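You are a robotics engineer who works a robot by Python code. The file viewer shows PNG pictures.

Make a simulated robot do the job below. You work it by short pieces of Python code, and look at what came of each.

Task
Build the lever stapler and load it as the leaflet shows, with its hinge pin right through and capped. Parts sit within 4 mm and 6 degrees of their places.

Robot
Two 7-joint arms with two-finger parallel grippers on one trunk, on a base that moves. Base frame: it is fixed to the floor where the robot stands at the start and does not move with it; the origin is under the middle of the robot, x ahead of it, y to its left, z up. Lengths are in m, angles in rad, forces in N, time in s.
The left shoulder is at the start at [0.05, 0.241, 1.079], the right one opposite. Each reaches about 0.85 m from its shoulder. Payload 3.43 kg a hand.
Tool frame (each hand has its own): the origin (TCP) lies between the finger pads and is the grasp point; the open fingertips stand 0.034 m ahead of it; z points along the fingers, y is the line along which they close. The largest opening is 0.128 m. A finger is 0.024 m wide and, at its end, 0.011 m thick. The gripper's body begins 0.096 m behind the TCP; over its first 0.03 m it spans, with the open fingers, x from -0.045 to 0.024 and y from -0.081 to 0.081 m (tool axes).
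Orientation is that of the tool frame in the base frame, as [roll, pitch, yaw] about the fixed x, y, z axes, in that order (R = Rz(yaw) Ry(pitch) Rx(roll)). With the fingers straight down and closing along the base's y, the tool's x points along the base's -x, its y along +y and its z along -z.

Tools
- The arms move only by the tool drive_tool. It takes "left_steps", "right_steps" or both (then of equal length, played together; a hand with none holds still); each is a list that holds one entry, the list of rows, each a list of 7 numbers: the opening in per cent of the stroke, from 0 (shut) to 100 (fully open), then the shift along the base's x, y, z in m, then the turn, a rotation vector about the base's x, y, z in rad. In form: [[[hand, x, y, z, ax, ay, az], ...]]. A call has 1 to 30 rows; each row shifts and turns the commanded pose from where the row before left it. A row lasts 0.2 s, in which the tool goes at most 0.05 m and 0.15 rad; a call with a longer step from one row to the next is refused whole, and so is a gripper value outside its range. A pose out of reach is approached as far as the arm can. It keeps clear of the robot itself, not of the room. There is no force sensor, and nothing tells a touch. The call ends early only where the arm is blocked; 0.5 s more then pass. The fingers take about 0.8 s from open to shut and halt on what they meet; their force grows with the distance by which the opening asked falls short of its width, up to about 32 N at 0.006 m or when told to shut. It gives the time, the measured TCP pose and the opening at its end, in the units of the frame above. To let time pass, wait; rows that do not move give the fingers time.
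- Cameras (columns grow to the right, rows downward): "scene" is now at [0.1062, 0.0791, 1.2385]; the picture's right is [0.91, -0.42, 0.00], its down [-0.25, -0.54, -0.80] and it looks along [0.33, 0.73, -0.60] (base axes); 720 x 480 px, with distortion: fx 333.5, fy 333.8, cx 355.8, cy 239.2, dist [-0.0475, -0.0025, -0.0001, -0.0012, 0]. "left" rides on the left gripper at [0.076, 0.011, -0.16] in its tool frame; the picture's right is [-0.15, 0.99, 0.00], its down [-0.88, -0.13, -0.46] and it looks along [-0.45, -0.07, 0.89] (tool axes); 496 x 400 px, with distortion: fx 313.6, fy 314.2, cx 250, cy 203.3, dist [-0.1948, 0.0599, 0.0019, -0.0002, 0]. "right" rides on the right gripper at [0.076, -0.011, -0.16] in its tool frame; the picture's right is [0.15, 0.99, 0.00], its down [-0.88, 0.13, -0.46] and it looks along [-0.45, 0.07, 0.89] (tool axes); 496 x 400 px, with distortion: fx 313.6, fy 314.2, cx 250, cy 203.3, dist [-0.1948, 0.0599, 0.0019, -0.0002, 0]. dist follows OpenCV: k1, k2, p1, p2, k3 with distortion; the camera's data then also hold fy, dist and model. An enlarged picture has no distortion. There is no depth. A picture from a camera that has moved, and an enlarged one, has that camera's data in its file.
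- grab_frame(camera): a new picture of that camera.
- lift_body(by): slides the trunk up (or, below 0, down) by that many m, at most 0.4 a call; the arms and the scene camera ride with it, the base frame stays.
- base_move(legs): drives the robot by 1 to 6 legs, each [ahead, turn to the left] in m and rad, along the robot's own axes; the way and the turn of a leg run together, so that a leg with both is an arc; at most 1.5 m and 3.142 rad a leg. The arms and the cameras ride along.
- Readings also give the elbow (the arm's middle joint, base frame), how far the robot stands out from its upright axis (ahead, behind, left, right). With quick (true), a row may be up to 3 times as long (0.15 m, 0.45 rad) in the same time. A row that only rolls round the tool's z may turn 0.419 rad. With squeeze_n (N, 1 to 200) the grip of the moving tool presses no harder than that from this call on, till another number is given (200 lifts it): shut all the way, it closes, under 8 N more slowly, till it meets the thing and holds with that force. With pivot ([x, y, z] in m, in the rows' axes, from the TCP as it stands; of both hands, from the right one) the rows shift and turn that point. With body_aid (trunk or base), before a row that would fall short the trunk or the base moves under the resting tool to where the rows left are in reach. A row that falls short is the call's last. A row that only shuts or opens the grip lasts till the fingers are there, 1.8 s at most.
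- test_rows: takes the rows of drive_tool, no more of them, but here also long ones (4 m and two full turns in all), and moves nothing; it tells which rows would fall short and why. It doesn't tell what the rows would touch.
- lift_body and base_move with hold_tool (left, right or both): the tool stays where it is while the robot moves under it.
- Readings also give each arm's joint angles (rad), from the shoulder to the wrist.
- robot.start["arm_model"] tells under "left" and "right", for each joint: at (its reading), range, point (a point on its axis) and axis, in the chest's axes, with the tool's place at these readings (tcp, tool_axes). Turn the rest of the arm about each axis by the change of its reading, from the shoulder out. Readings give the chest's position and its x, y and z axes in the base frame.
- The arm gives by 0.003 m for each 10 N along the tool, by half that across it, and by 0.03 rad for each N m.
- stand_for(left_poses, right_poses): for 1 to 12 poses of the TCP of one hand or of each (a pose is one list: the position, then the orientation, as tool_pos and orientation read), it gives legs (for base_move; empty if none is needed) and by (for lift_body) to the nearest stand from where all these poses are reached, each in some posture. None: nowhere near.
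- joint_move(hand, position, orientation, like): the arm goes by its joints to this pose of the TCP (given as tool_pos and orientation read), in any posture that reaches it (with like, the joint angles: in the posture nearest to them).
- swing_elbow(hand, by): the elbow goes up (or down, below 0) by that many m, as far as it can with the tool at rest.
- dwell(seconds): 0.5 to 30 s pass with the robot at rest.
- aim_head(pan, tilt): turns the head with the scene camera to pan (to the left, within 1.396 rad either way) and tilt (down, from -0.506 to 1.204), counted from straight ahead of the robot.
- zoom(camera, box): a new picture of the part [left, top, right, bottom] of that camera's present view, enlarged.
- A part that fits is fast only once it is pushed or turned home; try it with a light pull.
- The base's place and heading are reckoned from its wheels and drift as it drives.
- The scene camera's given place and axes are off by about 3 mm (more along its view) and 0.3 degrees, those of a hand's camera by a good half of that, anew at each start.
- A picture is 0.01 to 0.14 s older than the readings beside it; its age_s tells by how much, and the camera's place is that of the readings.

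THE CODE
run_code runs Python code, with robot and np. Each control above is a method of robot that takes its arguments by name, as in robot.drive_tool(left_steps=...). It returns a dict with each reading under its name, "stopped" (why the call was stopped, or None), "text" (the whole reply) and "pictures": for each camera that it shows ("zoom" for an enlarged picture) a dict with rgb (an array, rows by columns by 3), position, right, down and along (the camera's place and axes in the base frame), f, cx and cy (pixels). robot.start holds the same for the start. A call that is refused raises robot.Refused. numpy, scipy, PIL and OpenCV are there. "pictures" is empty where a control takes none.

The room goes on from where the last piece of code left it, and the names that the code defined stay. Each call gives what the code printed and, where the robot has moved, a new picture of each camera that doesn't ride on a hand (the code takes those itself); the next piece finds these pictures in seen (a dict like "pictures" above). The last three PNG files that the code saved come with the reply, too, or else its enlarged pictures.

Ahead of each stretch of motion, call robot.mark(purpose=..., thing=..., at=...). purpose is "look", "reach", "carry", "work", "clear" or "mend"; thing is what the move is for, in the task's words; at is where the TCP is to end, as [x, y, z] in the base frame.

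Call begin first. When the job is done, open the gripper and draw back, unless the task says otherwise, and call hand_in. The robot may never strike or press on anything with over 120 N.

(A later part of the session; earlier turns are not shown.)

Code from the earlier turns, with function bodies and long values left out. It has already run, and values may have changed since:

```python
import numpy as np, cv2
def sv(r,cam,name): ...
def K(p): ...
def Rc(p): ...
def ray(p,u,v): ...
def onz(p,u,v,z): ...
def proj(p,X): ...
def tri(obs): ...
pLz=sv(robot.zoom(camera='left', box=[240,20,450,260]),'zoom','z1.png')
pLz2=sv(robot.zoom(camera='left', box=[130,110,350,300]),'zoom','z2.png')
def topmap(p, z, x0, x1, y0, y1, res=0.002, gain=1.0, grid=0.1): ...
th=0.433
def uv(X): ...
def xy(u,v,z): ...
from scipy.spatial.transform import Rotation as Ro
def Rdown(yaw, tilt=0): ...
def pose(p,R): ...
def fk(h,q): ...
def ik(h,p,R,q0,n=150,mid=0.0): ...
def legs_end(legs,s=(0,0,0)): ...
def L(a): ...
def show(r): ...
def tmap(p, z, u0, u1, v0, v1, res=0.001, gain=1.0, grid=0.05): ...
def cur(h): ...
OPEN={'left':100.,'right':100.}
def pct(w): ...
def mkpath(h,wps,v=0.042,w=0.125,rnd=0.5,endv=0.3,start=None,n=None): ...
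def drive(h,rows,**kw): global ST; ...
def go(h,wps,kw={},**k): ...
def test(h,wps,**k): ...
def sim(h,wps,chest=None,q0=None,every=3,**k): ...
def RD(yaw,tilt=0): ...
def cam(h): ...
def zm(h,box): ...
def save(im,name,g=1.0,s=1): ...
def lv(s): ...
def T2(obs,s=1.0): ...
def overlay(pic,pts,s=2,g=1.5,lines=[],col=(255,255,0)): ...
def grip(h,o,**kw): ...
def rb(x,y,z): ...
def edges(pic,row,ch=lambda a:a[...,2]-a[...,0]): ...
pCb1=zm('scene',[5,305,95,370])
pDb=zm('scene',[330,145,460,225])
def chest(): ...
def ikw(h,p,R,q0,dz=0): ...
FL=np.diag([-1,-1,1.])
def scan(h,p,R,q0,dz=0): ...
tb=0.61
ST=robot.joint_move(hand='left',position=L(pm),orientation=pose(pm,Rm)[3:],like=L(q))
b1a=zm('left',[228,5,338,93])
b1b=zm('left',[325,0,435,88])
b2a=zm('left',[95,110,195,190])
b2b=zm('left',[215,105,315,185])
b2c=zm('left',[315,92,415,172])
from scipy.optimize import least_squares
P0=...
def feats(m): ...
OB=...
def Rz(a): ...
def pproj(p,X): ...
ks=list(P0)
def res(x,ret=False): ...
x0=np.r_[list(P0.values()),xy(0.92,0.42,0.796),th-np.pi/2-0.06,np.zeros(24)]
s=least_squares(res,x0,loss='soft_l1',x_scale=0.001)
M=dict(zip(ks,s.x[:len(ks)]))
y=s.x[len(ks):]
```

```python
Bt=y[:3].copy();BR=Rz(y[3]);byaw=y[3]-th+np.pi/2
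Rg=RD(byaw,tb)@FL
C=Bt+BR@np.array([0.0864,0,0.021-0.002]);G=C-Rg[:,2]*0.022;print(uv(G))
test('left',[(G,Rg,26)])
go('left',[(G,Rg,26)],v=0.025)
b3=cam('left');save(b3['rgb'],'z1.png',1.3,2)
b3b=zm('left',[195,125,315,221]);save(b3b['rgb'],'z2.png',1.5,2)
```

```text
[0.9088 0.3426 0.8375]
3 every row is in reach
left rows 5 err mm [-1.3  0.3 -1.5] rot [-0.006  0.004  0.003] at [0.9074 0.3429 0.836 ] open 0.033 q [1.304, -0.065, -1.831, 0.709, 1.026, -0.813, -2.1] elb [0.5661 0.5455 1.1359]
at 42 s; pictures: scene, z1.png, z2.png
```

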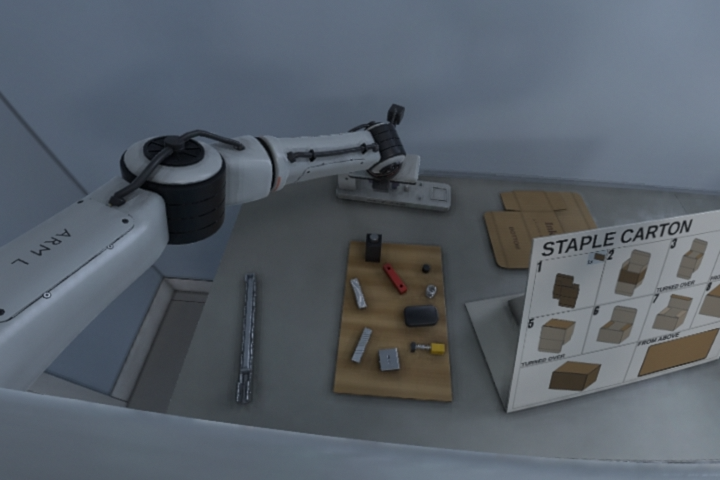

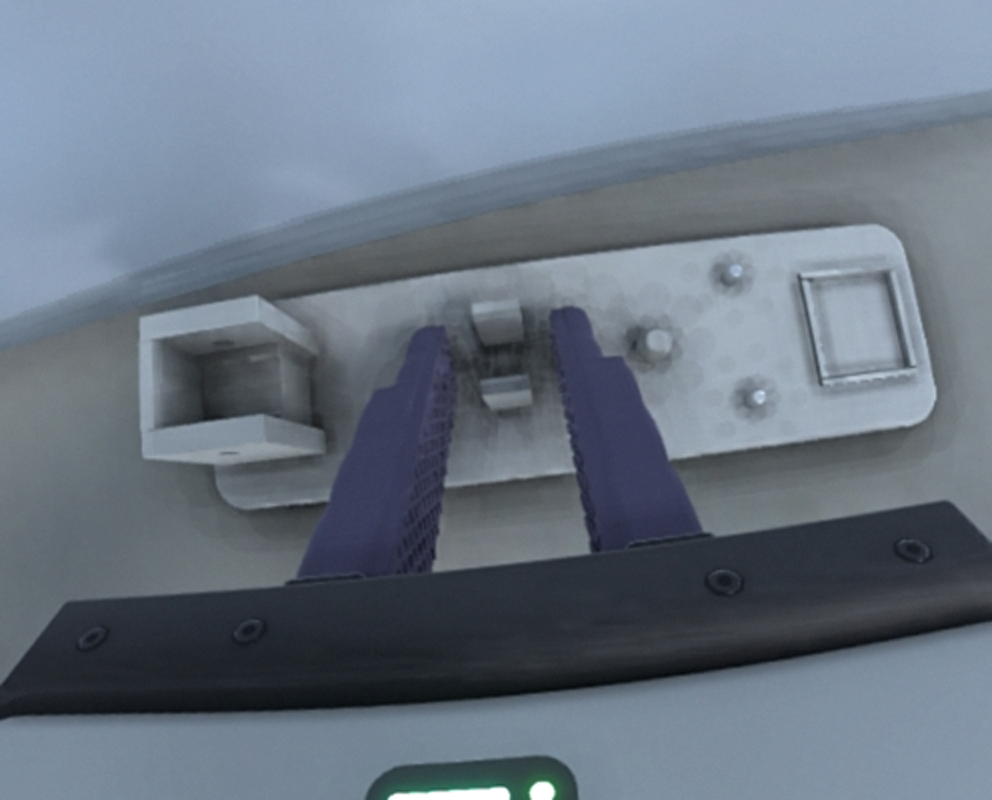

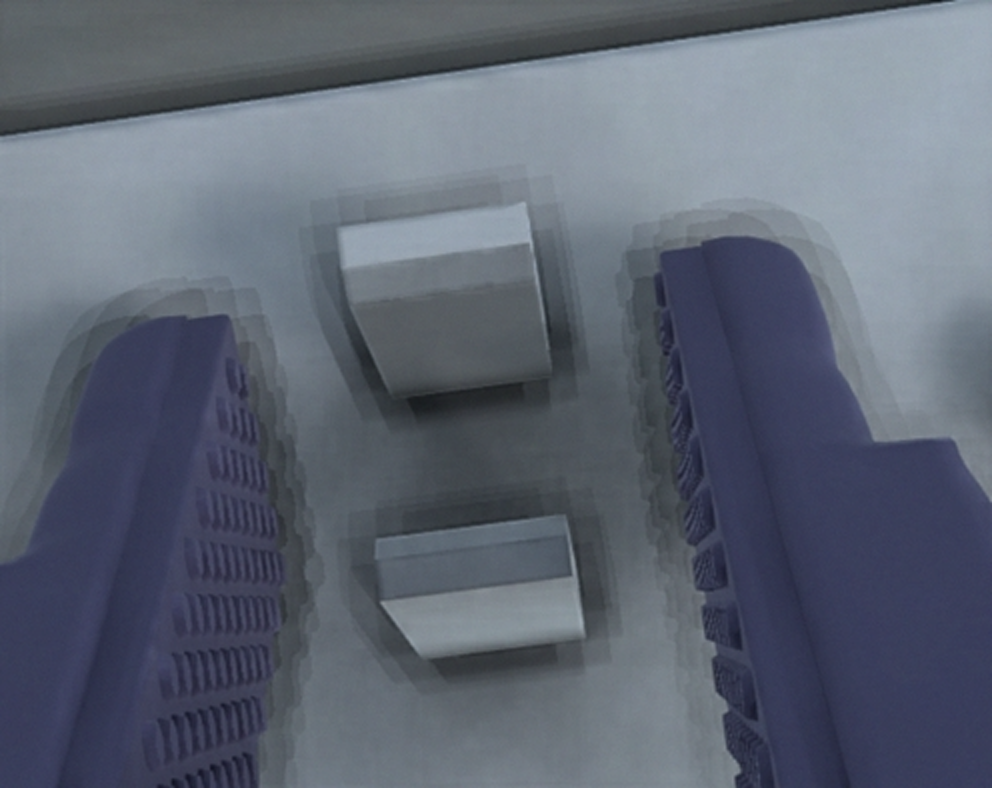

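```python
b3a=zm('left',[62,138,182,234]);b3c=zm('left',[345,108,465,204])
b3pose=cur('left')
grip('left',0)
save(b3a['rgb'],'z1.png',1.5,2);save(b3c['rgb'],'z2.png',1.5,2)
b4=cam('left');b4b=zm('left',[195,125,315,221]);save(b4b['rgb'],'z3.png',1.5,2)
```

```text
opening 0.0142 [0.9076 0.3427 0.8362] [3.138, -0.608, 0.356]
at 43 s; pictures: scene, z1.png, z2.png, z3.png
```

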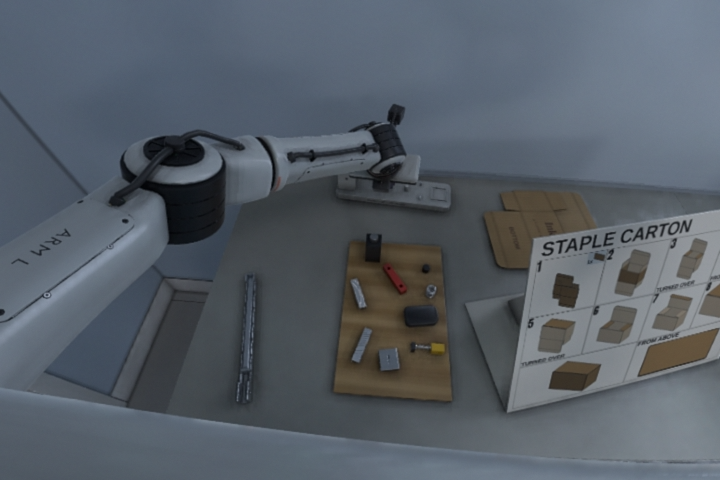

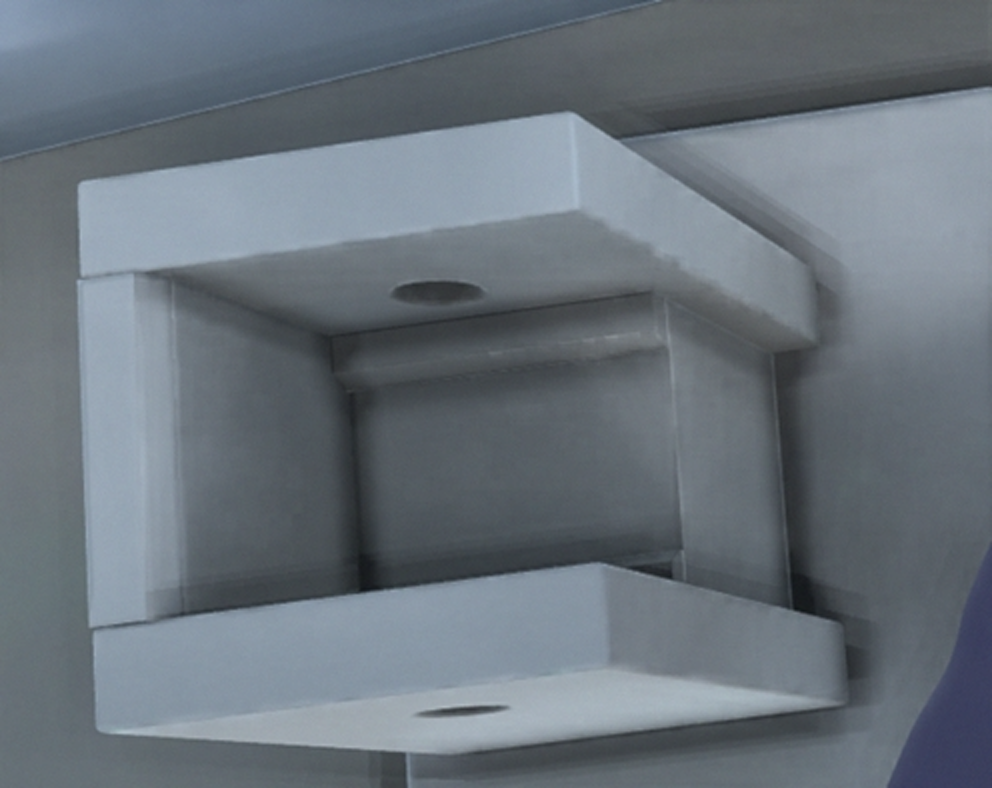

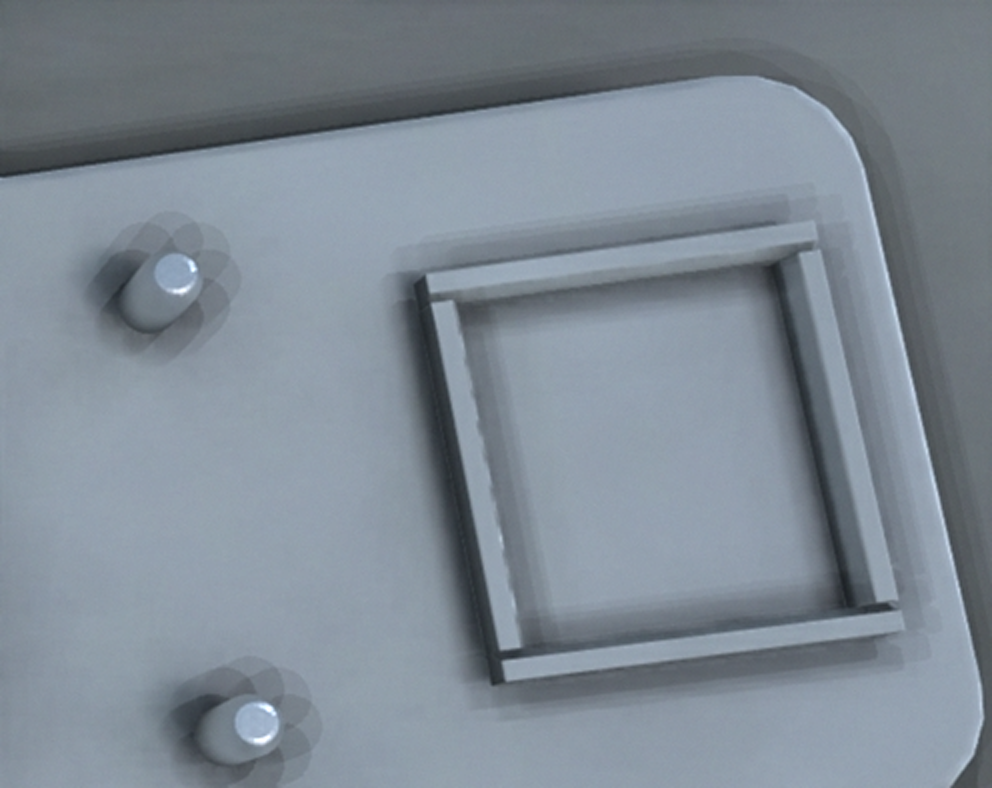

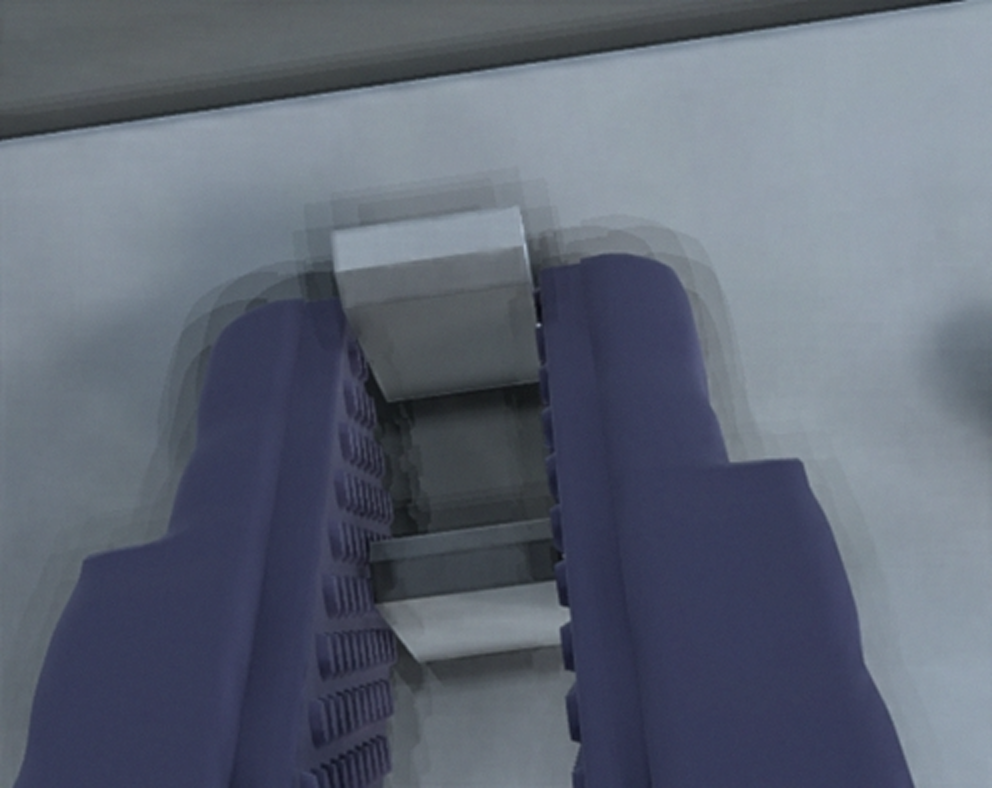

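```python
p,R=cur('left');Cg=p+R[:,2]*0.022;zg=Cg[2]
def gp(u,v,dz,yaw):
    Rr=RD(yaw,tb)@FL;return (xy(u,v,zg+dz)-Rr[:,2]*0.022,Rr)
wps=[(p+xy(-0.005,0,0.03),R,None,0.02),gp(0.885,0.36,0.10,0.0),gp(0.80,0.42,0.11,0.55),gp(0.68,0.47,0.09,1.35),gp(0.624,0.47,0.03,np.pi/2)]
sim('left',wps);test('left',wps+[gp(0.624,0.47,0.0,np.pi/2)])
robot.mark(purpose='carry',thing='stapler base',at=L(gp(0.624,0.47,0.0,np.pi/2)[0]))
go('left',[(p+xy(-0.006,0,0.03),R,None,0.02)])
b5=cam('left');save(np.hstack([b4['rgb'],b5['rgb']]),'z1.png',1.3,1.5)
```

```text
3 tcp [0.89 0.35 0.9 ] elb [0.58 0.59 1.18] wr [0.75 0.36 1.1 ] [ 1.45  0.08 -1.82  1.05  1.   -0.99 -1.93] e0.000
6 tcp [0.83 0.38 0.94] elb [0.58 0.61 1.21] wr [0.7  0.35 1.13] [ 1.54  0.16 -1.82  1.35  0.96 -1.3  -1.52] e0.000
9 tcp [0.78 0.42 0.94] elb [0.58 0.62 1.21] wr [0.67 0.34 1.14] [ 1.54  0.17 -1.8   1.48  1.   -1.58 -1.13] e0.000
12 tcp [0.73 0.44 0.94] elb [0.58 0.61 1.19] wr [0.65 0.32 1.13] [ 1.49  0.14 -1.77  1.5   1.08 -1.8  -0.78] e0.000
15 tcp [0.68 0.46 0.92] elb [0.58 0.61 1.17] wr [0.65 0.32 1.11] [ 1.41  0.15 -1.71  1.52  1.18 -1.96 -0.42] e0.000
18 tcp [0.62 0.46 0.87] elb [0.57 0.61 1.13] wr [0.62 0.32 1.06] [ 1.27  0.15 -1.72  1.52  1.19 -1.97 -0.14] e0.000
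19 every row is in reach
left rows 3 err mm [-0.3  1.2  1.6] rot [ 0.003 -0.002  0.002] at [0.9013 0.344  0.8678] open 0.0142 q [1.37, -0.002, -1.82, 0.867, 1.002, -0.894, -2.033] elb [0.5731 0.5648 1.155 ]
at 45 s; pictures: scene, z1.png
```

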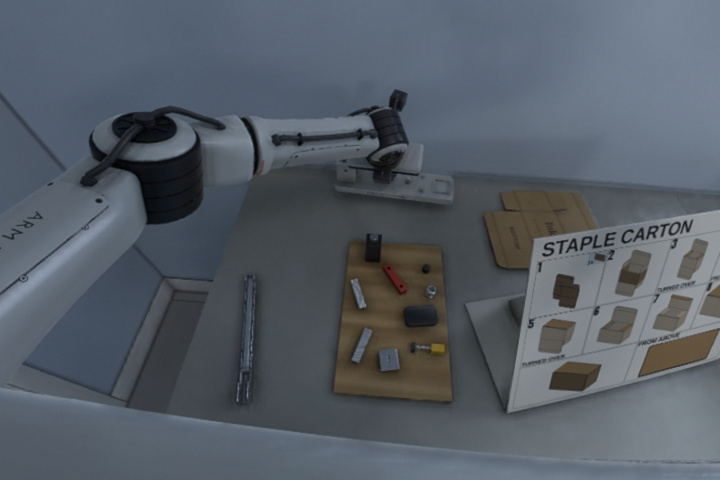

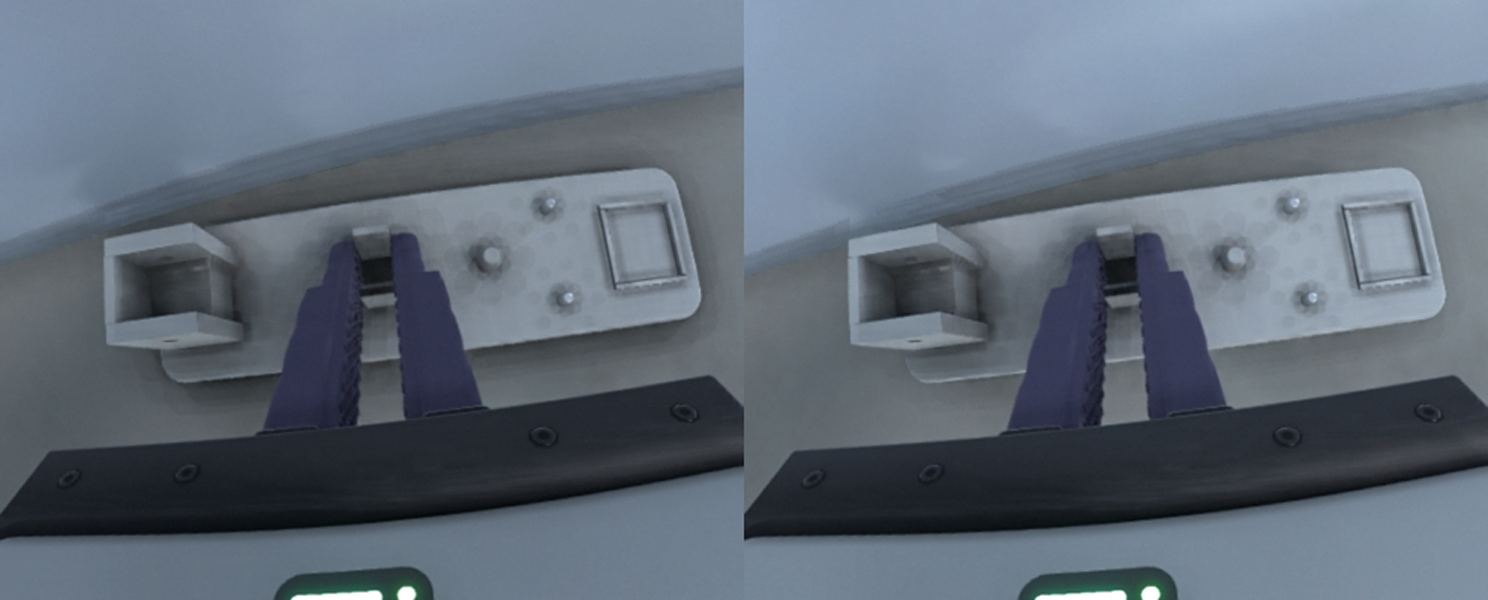

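```python
go('left',wps[1:-1]+[gp(0.624,0.47,0.02,np.pi/2)],v=0.035,w=0.11)
b6=cam('left');save(b6['rgb'],'z1.png',1.3,2)
```

```text
left rows 19 err mm [-0.   3.3  0.3] rot [-0.001 -0.001 -0.009] at [0.624  0.4607 0.8565] open 0.0142 q [1.463, 0.091, -1.988, 1.525, 1.417, -1.747, -0.086] elb [0.5762 0.5927 1.1769]
at 50 s; pictures: scene, z1.png
```

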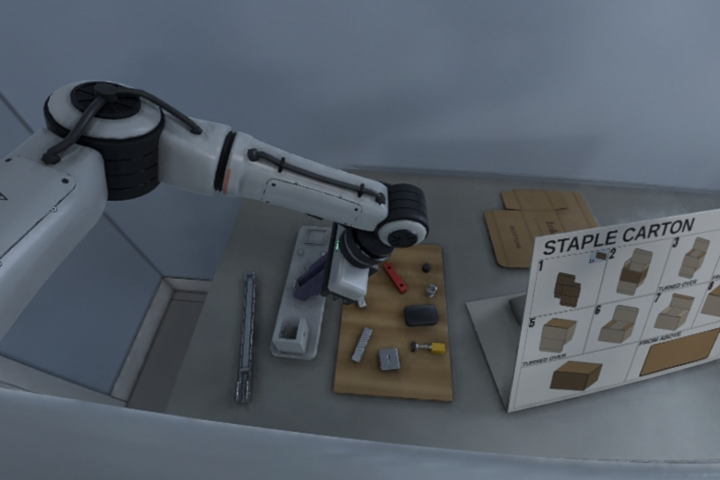

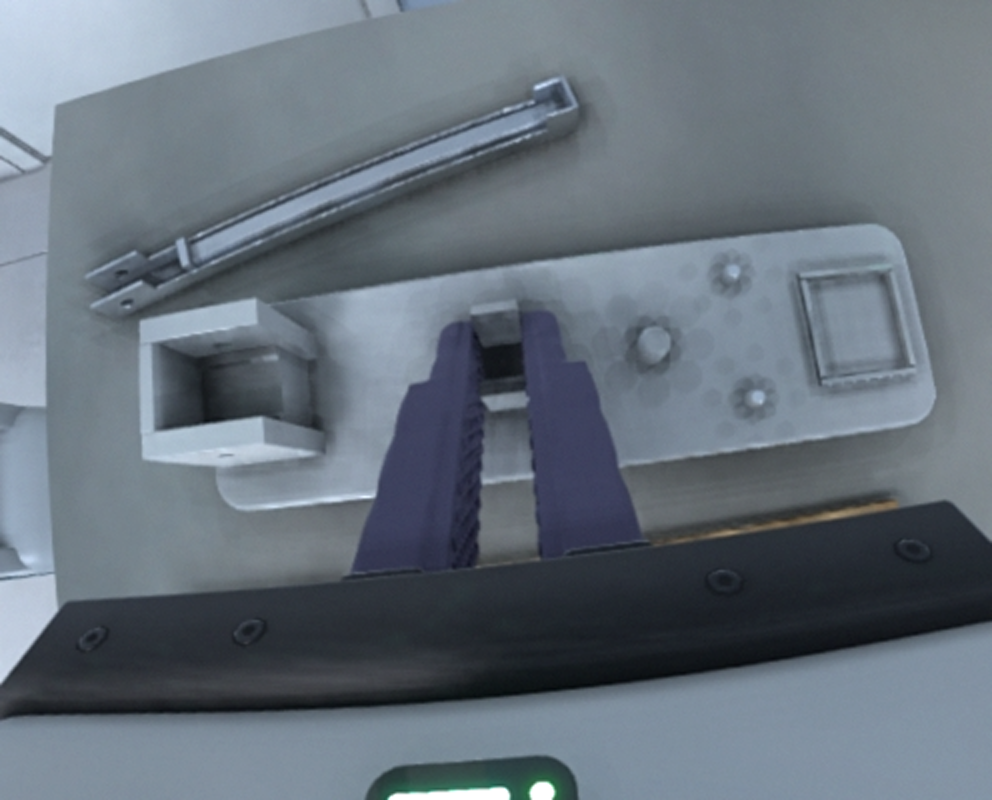

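```python
m1a=zm('left',[35,100,135,180]);m1b=zm('left',[215,25,305,97]);m1c=zm('left',[120,55,230,143])
save(m1a['rgb'],'z1.png',1.5,2);save(m1b['rgb'],'z2.png',1.5,2)
p,R=cur('left')
go('left',[(p+xy(0,-0.003,-0.0205),R)],v=0.008)
b7=cam('left');save(np.hstack([b6['rgb'],b7['rgb']]),'z3.png',1.3,1.5)
```

```text
left rows 5 err mm [-1.7 -1.1  1.5] rot [-0. -0.  0.] at [0.6223 0.4566 0.8375] open 0.0142 q [1.421, 0.065, -2.005, 1.473, 1.391, -1.724, -0.093] elb [0.5765 0.5851 1.1632]
at 51 s; pictures: scene, z1.png, z2.png, z3.png
```

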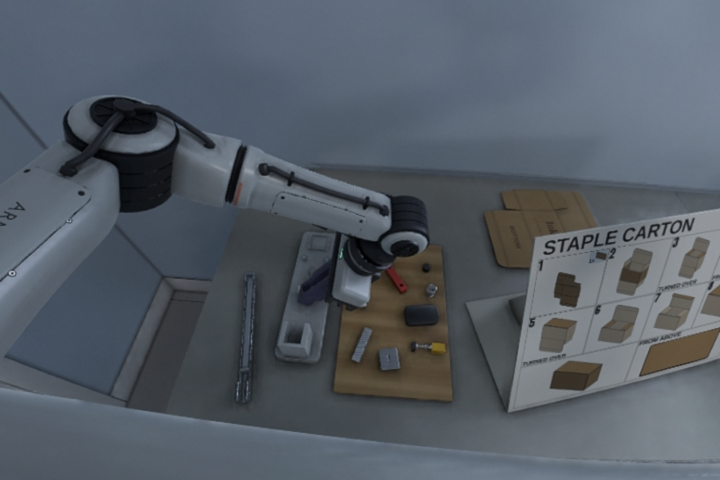

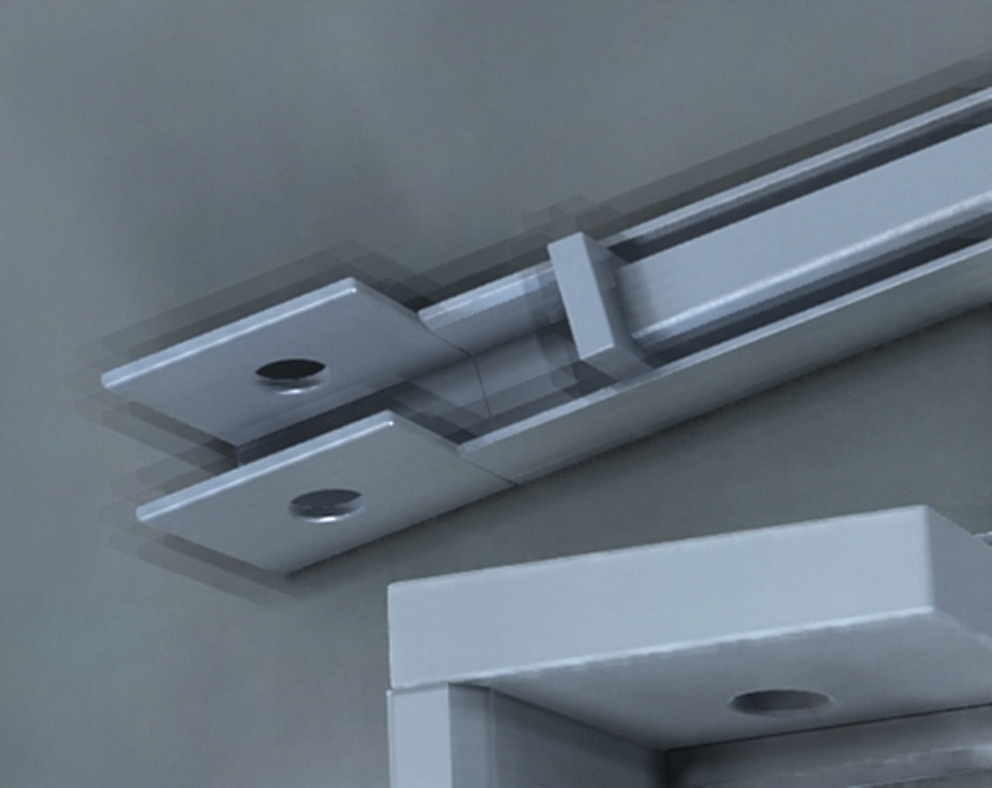

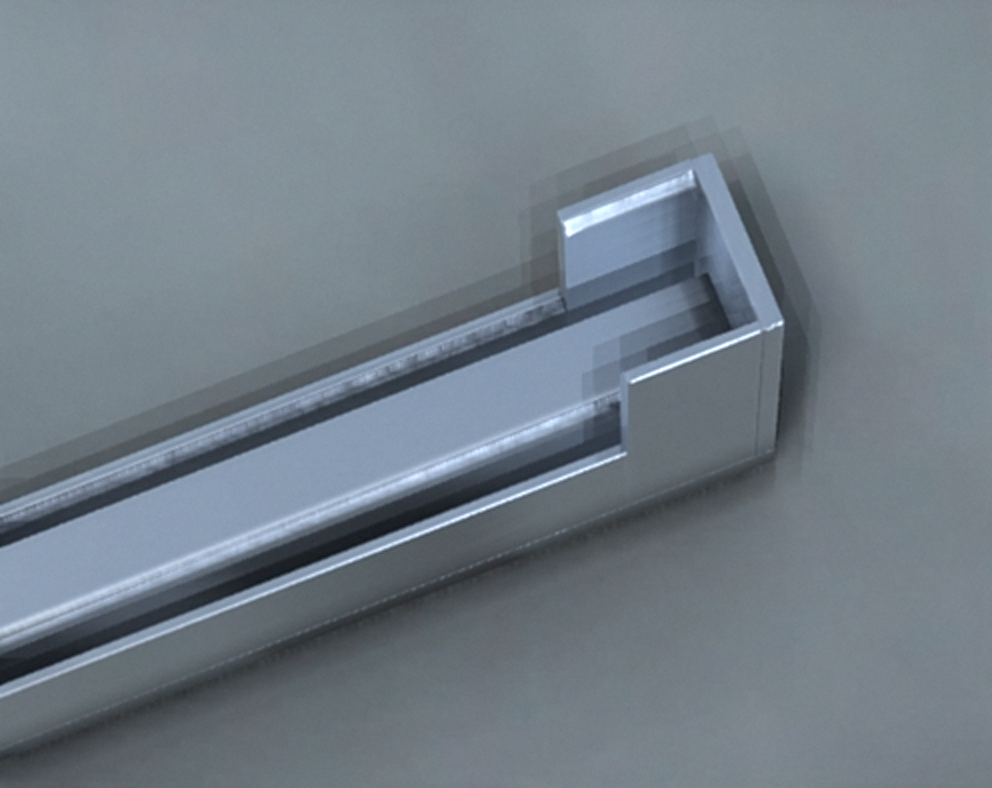

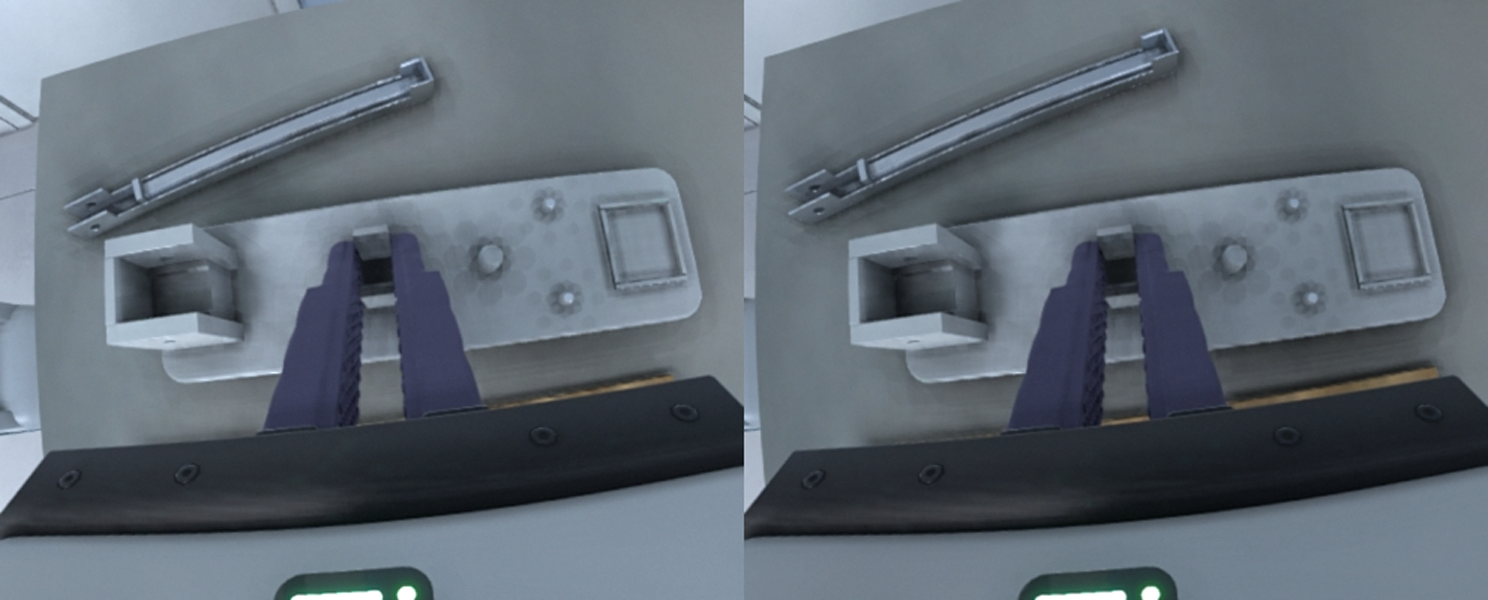

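```python
m2a=zm('left',[20,90,120,170]);m2b=zm('left',[215,5,305,77])
q=zm('scene',[262,312,342,372]);save(q['rgb'],'z1.png',1.8,1.5)
q=zm('left',[195,125,315,221]);save(np.hstack([b4b['rgb'],q['rgb']]),'z2.png',1.5,1.5)
print(robot.test_rows(left_steps=[[[0,0,0,0,0,0,0]]]))
```

```text
{'stopped': None, 'text': 'every row is in reach', 'every row is in reach': '', 'pictures': {}}
at 51 s; pictures: scene, z1.png, z2.png
```

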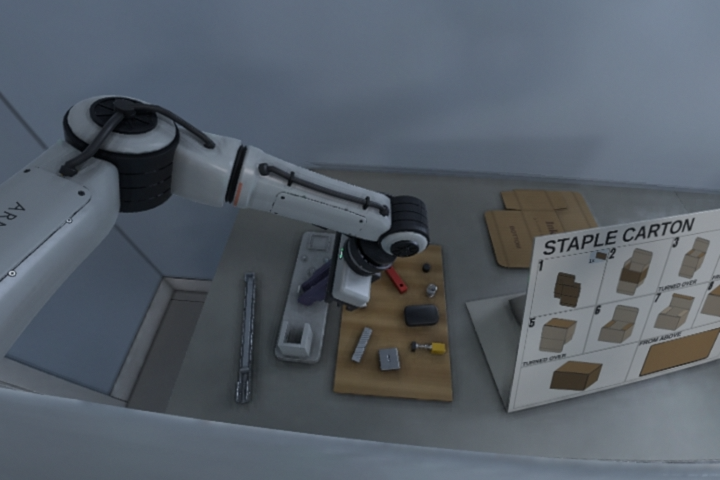

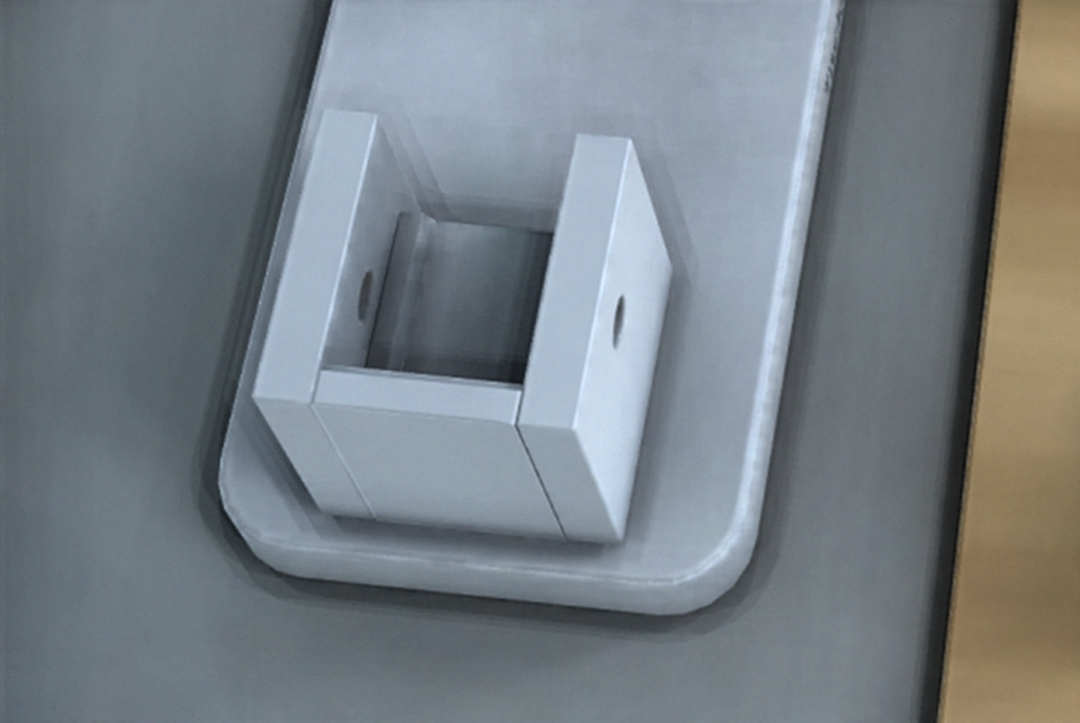

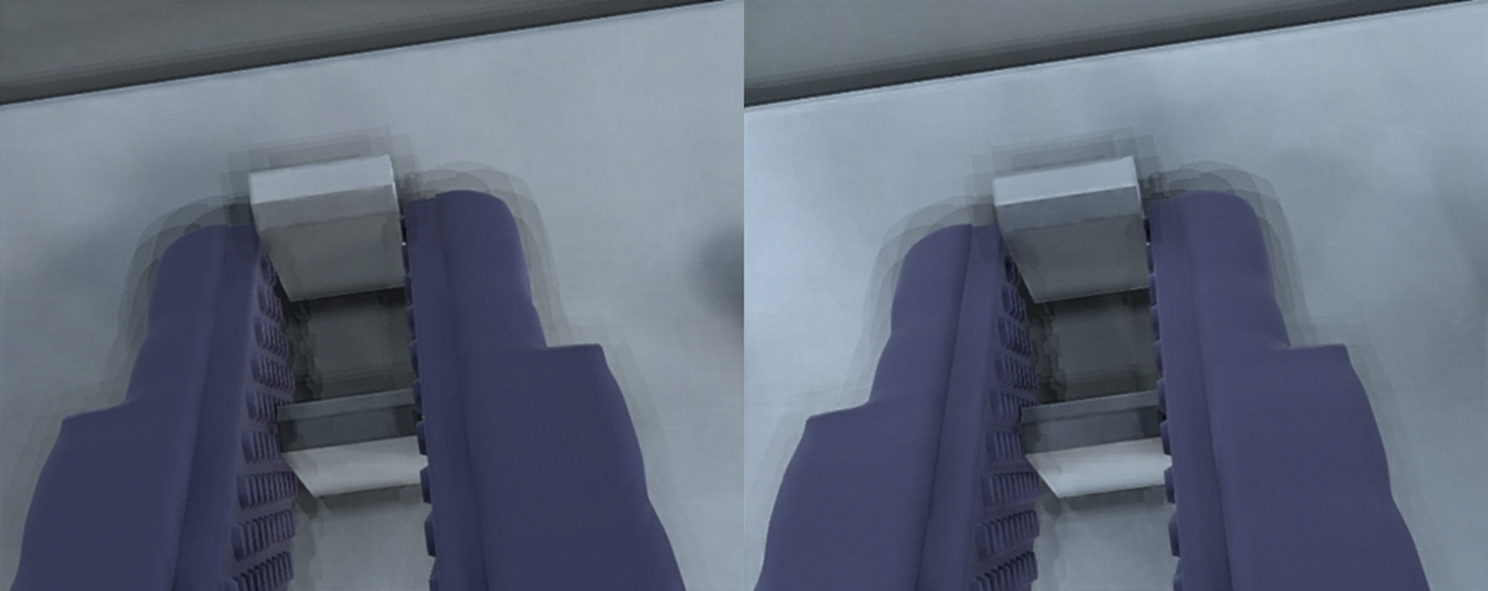

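```python
def nudge(h,d,rot=(0,0,0),n=1,o=None,**kw):
    p0,R0=cur(h);d=xy(*d);rv=xy(*rot)
    drive(h,[[OPEN[h] if o is None else float(o)]+L(d/n)+L(rv/n) for _ in range(n)],**kw)
    p,R=cur(h);print(h,'moved mm',np.round(uv(p-p0)*1000,1),'rot',np.round(uv(Ro.from_matrix(R@R0.T).as_rotvec()),4),'at',uv(p),'open',ST[h+'_opening'])
nudge('left',(0,0,-0.002))
m3b=zm('left',[215,5,305,77]);q1=zm('left',[195,125,315,221])
def shift(a,b,box=None):
    g=[cv2.cvtColor(x['rgb'],cv2.COLOR_RGB2GRAY).astype(np.float32) for x in (a,b)]
    if box: g=[x[box[1]:box[3],box[0]:box[2]].copy() for x in g]
    w=cv2.createHanningWindow(g[0].shape[::-1],cv2.CV_32F);return np.round(cv2.phaseCorrelate(g[0],g[1],w)[0],2)
print(shift(m2b,m3b),m3b['f'])
robot.mark(purpose='clear',thing='stapler base',at=L(cur('left')[0]))
grip('left',25)
m4b=zm('left',[215,5,305,77]);q2=zm('left',[195,125,315,221]);print(shift(m3b,m4b),shift(q1,q2,(120,0,330,140)))
save(np.hstack([q1['rgb'],q2['rgb']]),'z1.png',1.5,1.5)
b8a=zm('left',[62,138,182,234]);b8c=zm('left',[345,108,465,204]);b8b=q2;b8pose=cur('left')
```

```text
left moved mm [-0.  -0.1  0. ] rot [0. 0. 0.] at [0.6223 0.4565 0.8375] open 0.0142
[0.03 0.66] 1426.8
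opening 0.0316 [0.6241 0.4561 0.8332] [3.139, -0.609, 2.005]
[  1.81 -12.9 ] [-4.91 -7.14]
at 52 s; pictures: scene, z1.png
```

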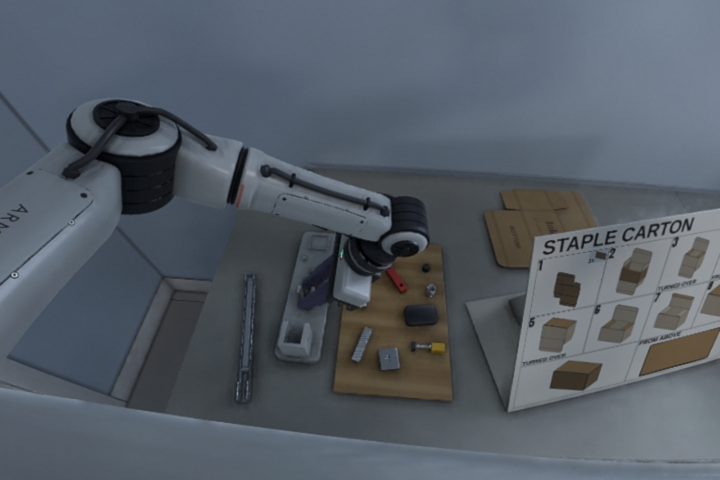

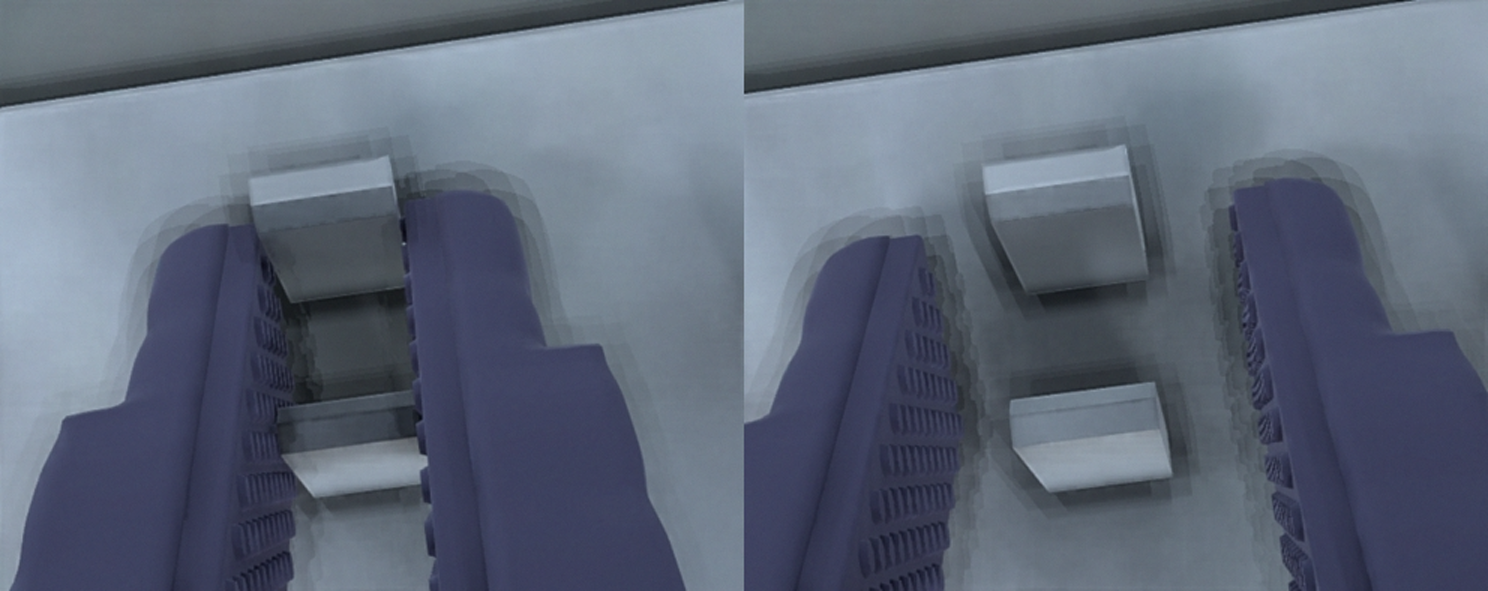

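```python
OB+=[(4,b3a,2,dict(TRL=(78,184),TFL=(574,111),IFL=(578,209),IFR=(604,563),TFR=(609,667),TRR=(96,732),HLi=(438,292),HRo=(462,711),BFR=(847,705),LedL=(652,292))),
(4,b3b,2,dict(GL0=(337,228),GL1=(526,202),GLb0=(394,399),GLb1=(551,377),GR0=(381,600),GR1=(575,575),GRb0=(425,659),GRb1=(585,638))),
(4,b3c,2,dict(PL=(175,272),PR=(257,720),R0L=(427,276),R1L=(814,222),R0R=(505,680),R1R=(903,629)))]
SG=[(0.001,0.003),(0.001,0.003),(0.004,0.006),(0.02,0.03),(0.001,0.003)]
def res(x,ret=False):
    m=dict(zip(ks,x[:len(ks)]));F=feats(m);y=x[len(ks):];out=[];det=[]
    for i,p,s,ob in OB:
        t=y[:3];R=Rz(y[3]);d=y[4+6*i:10+6*i]
        for n,a in ob.items():
            X=R@np.array(F[n])+t
            X=Ro.from_rotvec(d[3:]).apply(X-p['position'])+p['position']+d[:3]
            e=(pproj(p,X)[0]+.5)*s-.5-a;out+=list(e/1.5);det.append((i,n,np.round(e,1)))
    for i,sg in enumerate(SG):
        d=y[4+6*i:10+6*i];out+=list(d[:3]/sg[0])+list(d[3:]/sg[1])
    return det if ret else np.array(out)
s=least_squares(res,np.r_[s.x,np.zeros(6)],loss='soft_l1',x_scale=0.001);M=dict(zip(ks,s.x[:len(ks)]));y=s.x[len(ks):]
print({k:float(round(v*1000,2)) for k,v in M.items()});print(uv(y[:3]),y[3]-th+np.pi/2)
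for i in range(5): print(i,uv(y[4+6*i:7+6*i]),uv(y[7+6*i:10+6*i]))
save(np.hstack([b8a['rgb'],b8c['rgb']]),'z1.png',1.5,2)
```

```text
{'xa': 19.79, 'xb': 19.54, 'wb': 21.21, 'wi': 13.56, 'hb': 48.86, 'hz': 33.5, 'g0': 79.53, 'g1': 93.2, 'go': 13.84, 'gi': 8.9, 'hg': 33.36, 'xs': 135.92, 'hs': 13.68, 'xp': 167.71, 'yp': 21.78, 'hp': 8.72, 'r0': 193.25, 'r1': 229.78, 'rw': 20.07, 'hr': 2.56, 'lx': 14.42, 'lz': 25.22}
[0.9281 0.4278 0.8009] -0.07927208913556494
0 [ 0.0001 -0.0001 -0.    ] [-0.0013 -0.004   0.0018]
1 [-0.0005  0.0004 -0.0002] [-0.0001 -0.0013 -0.0023]
2 [-0.0002 -0.0033 -0.0029] [-0.0034  0.0068 -0.0042]
3 [ 0.0028  0.0005 -0.0087] [ 0.0001 -0.0001 -0.0001]
4 [ 0.0003 -0.0001  0.0004] [0.0006 0.0003 0.0004]
at 52 s; pictures: z1.png
```

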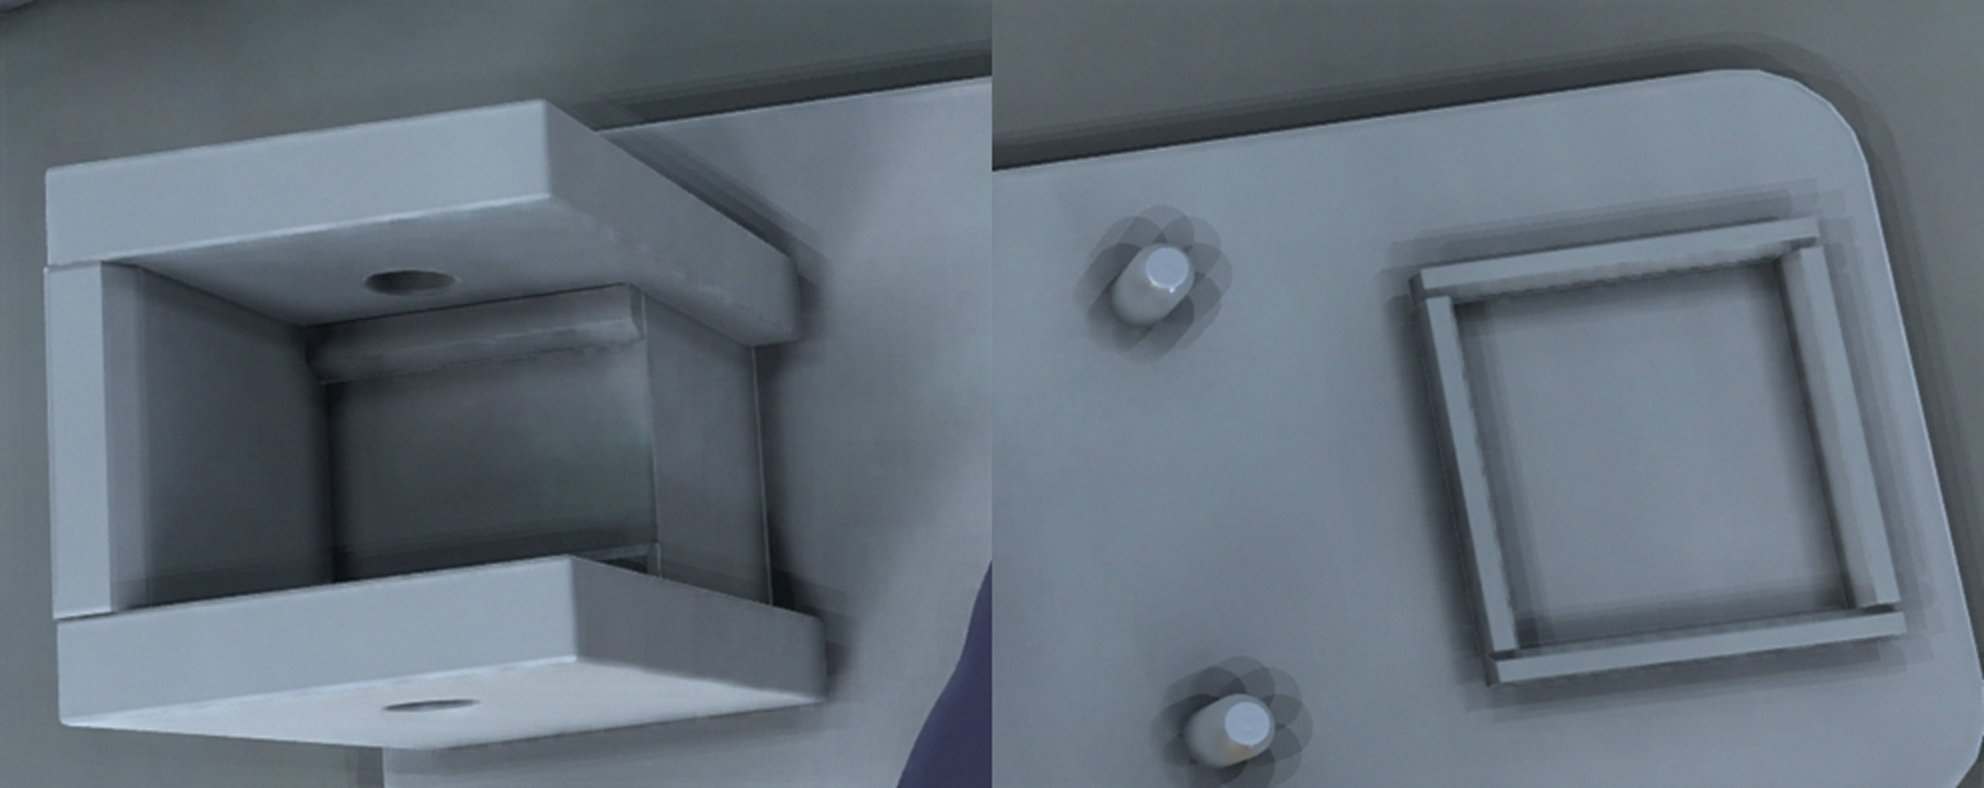

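```python
def crop(pic,cx,cy,r=30,s=6,g=1.8):
    im=np.pad(pic['rgb'],((r,r),(r,r),(0,0)))[cy:cy+2*r,cx:cx+2*r]
    im=cv2.resize(np.clip(im*float(g),0,255).astype(np.uint8),None,fx=s,fy=s,interpolation=cv2.INTER_CUBIC)
    for k in range(-r,r):
        if (cx+k)%10==0: x=int((k+r+.5)*s);cv2.line(im,(x,0),(x,8),(255,255,0),1);cv2.putText(im,str(cx+k),(x-12,20),0,0.35,(255,255,0))
        if (cy+k)%10==0: x=int((k+r+.5)*s);cv2.line(im,(0,x),(8,x),(255,255,0),1);cv2.putText(im,str(cy+k),(10,x+4),0,0.35,(255,255,0))
    return im
save(np.hstack([crop(pLz2,74,134),crop(pLz,235,221),crop(b3b,114,158),crop(b3b,330,126)]),'z1.png')
```

```text
at 52 s; pictures: z1.png
```

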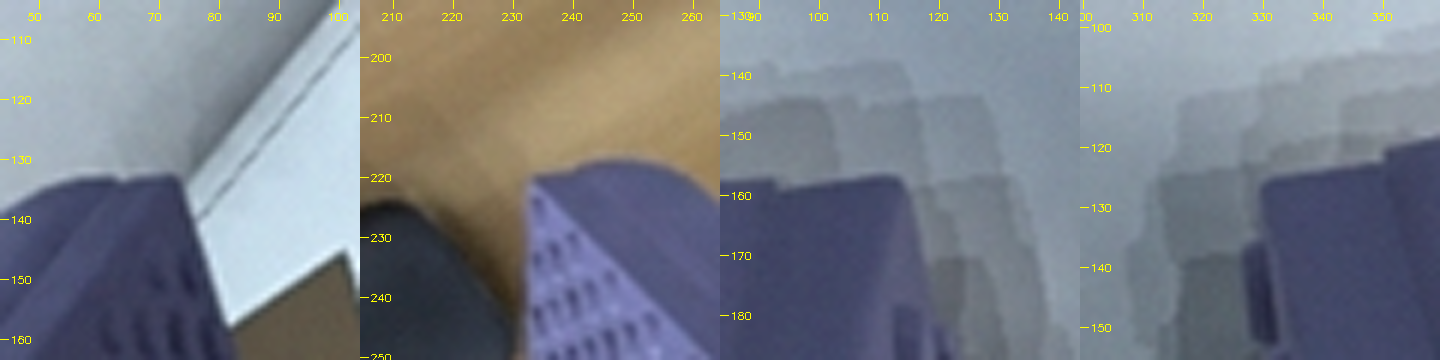

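```python
p,R=b8pose
print('cam in tool',np.round(R.T@(b8a['position']-p),4),np.round(b3pose[1].T@(b3a['position']-b3pose[0]),4));CT={'left':(R.T@(b8a['position']-p),Rc(b8a)@R)};print(np.round(CT['left'][1],4))
def tray(h,pic,u,v):
    d=np.array([(u-pic['cx'])/pic['f'],(v-pic['cy'])/pic['f'],1]);return CT[h][1].T@d
ob=[(pLz2,73.6,132.4,-1,0.1279),(pLz,232.4,219.8,1,0.1279),(b3b,114,156.5,-1,0.033),(b3b,329.3,125.3,1,0.033)]
def rf(x):
    out=[]
    for pic,a,b,sg,w in ob:
        X=np.array([x[0],x[1]+sg*(w/2+x[3]),x[2]]);c=CT['left'][1]@(X-CT['left'][0])
        out+=[c[0]/c[2]*pic['f']+pic['cx']-a,c[1]/c[2]*pic['f']+pic['cy']-b]
    return out
s2=least_squares(rf,[0.012,0,0.034,0.001],x_scale=0.001);print(np.round(s2.x*1000,2),np.round(s2.fun,2))
FB=feats(M)
def fitpose(obs,F,x0,dof=6,verbose=True):
    # obs: [(pic,scale,{name:(u,v)})]; x0=(t,R); returns t,R in the pictures' world frame
    def f(x):
        R=Ro.from_rotvec(x[3:6] if dof==6 else [0,0,x[3]]).as_matrix()@x0[1];out=[]
        for p,s,ob in obs:
            for n,a in ob.items(): out+=list((pproj(p,R@np.array(F[n])+x0[0]+x[:3])[0]+.5)*s-.5-a)
        return np.array(out)
    s=least_squares(f,np.zeros(dof),loss='soft_l1',f_scale=1.5,x_scale=0.001);x=s.x
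    t=x0[0]+x[:3];R=Ro.from_rotvec(x[3:6] if dof==6 else [0,0,x[3]]).as_matrix()@x0[1]
    if verbose: print('pose',uv(t),'rpy',np.round(Ro.from_matrix(Rz(-th)@R).as_euler('xyz'),4),'rms',round(float(np.sqrt(np.mean(s.fun**2))),2),'max',round(float(np.abs(s.fun).max()),1))
    return t,R
BP=fitpose([(b8a,2,dict(TRL=(46,171),TFL=(545,99),IFL=(549,198),IFR=(572,555),TFR=(578,659),TRR=(61,724),HLi=(411,282),HRo=(431,705),BFR=(824,700))),
 (b8c,2,dict(PL=(1167-992,268),PR=(1248-992,719),R0L=(1420-992,271),R1L=(1814-992,217),R0R=(1501-992,681),R1R=(1904-992,631)))],FB,(xy(0.535,0.47,0.8),Rz(th)))
print('tip corner in base frame',np.round(BP[1].T@(p+R@np.array([-0.012,0,0.034])-BP[0]),4))
```

```text
cam in tool [ 0.0759  0.0107 -0.1598] [ 0.077   0.0098 -0.1611]
[[-1.465e-01  9.892e-01  7.000e-04]
 [-8.812e-01 -1.301e-01 -4.544e-01]
 [-4.494e-01 -6.720e-02  8.908e-01]]
[10.81 -0.04 33.44  0.9 ] [ 0.12 -0.32  0.31  0.72 -0.14 -0.43 -0.03  0.32]
pose [0.5373 0.4708 0.7993] rpy [ 0.0003  0.0016 -0.0063] rms 1.1 max 3.2
tip corner in base frame [ 0.0869 -0.0045 -0.0007]
at 52 s; pictures: none, as the robot has not moved
```

```python
CIT={'left':[],'right':[]}
def cam(h):
    pic=robot.grab_frame(camera=h)['pictures'][h]
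    if h!='scene':
        p,R=cur(h);CIT[h].append((R.T@(pic['position']-p),Rc(pic)@R))
    return pic
def zat(h,X,w=100,full=None):
    # enlargement centred on a world point
    pic=full if full is not None else robot.grab_frame(camera=h)['pictures'][h]
    a,b=proj(pic,X)[0];H_,W_=pic['rgb'].shape[:2];hh=w*H_/W_
    a=np.clip(a,w/2,W_-w/2);b=np.clip(b,hh/2,H_-hh/2)
    return zm(h,[round(a-w/2),round(b-hh/2),round(a+w/2),round(b+hh/2)])
robot.mark(purpose='reach',thing='red bar',at=L(xy(0.678,0.307,0.825)))
p,R=cur('left')
wps=[(p+xy(0,-0.02,0.055),R,22,0.03),(xy(0.66,0.35,0.92),RD(-2.1),22),(xy(0.678,0.307,0.885),RD(-2.55),22)]
test('left',wps);go('left',wps)
r1=cam('left');r1z=zat('left',xy(0.678,0.307,0.795),120,r1);save(r1['rgb'],'z1.png',1.3,1.5);save(r1z['rgb'],'z2.png',1.3,2)
```

```text
14 every row is in reach
left rows 14 err mm [-0.7 -1.6  0. ] rot [-0.002 -0.001 -0.003] at [0.6773 0.3054 0.885 ] open 0.028 q [1.433, 0.063, -1.716, 1.333, 1.47, -1.389, -1.257] elb [0.5778 0.5837 1.1787]
at 55 s; pictures: scene, z1.png, z2.png
```

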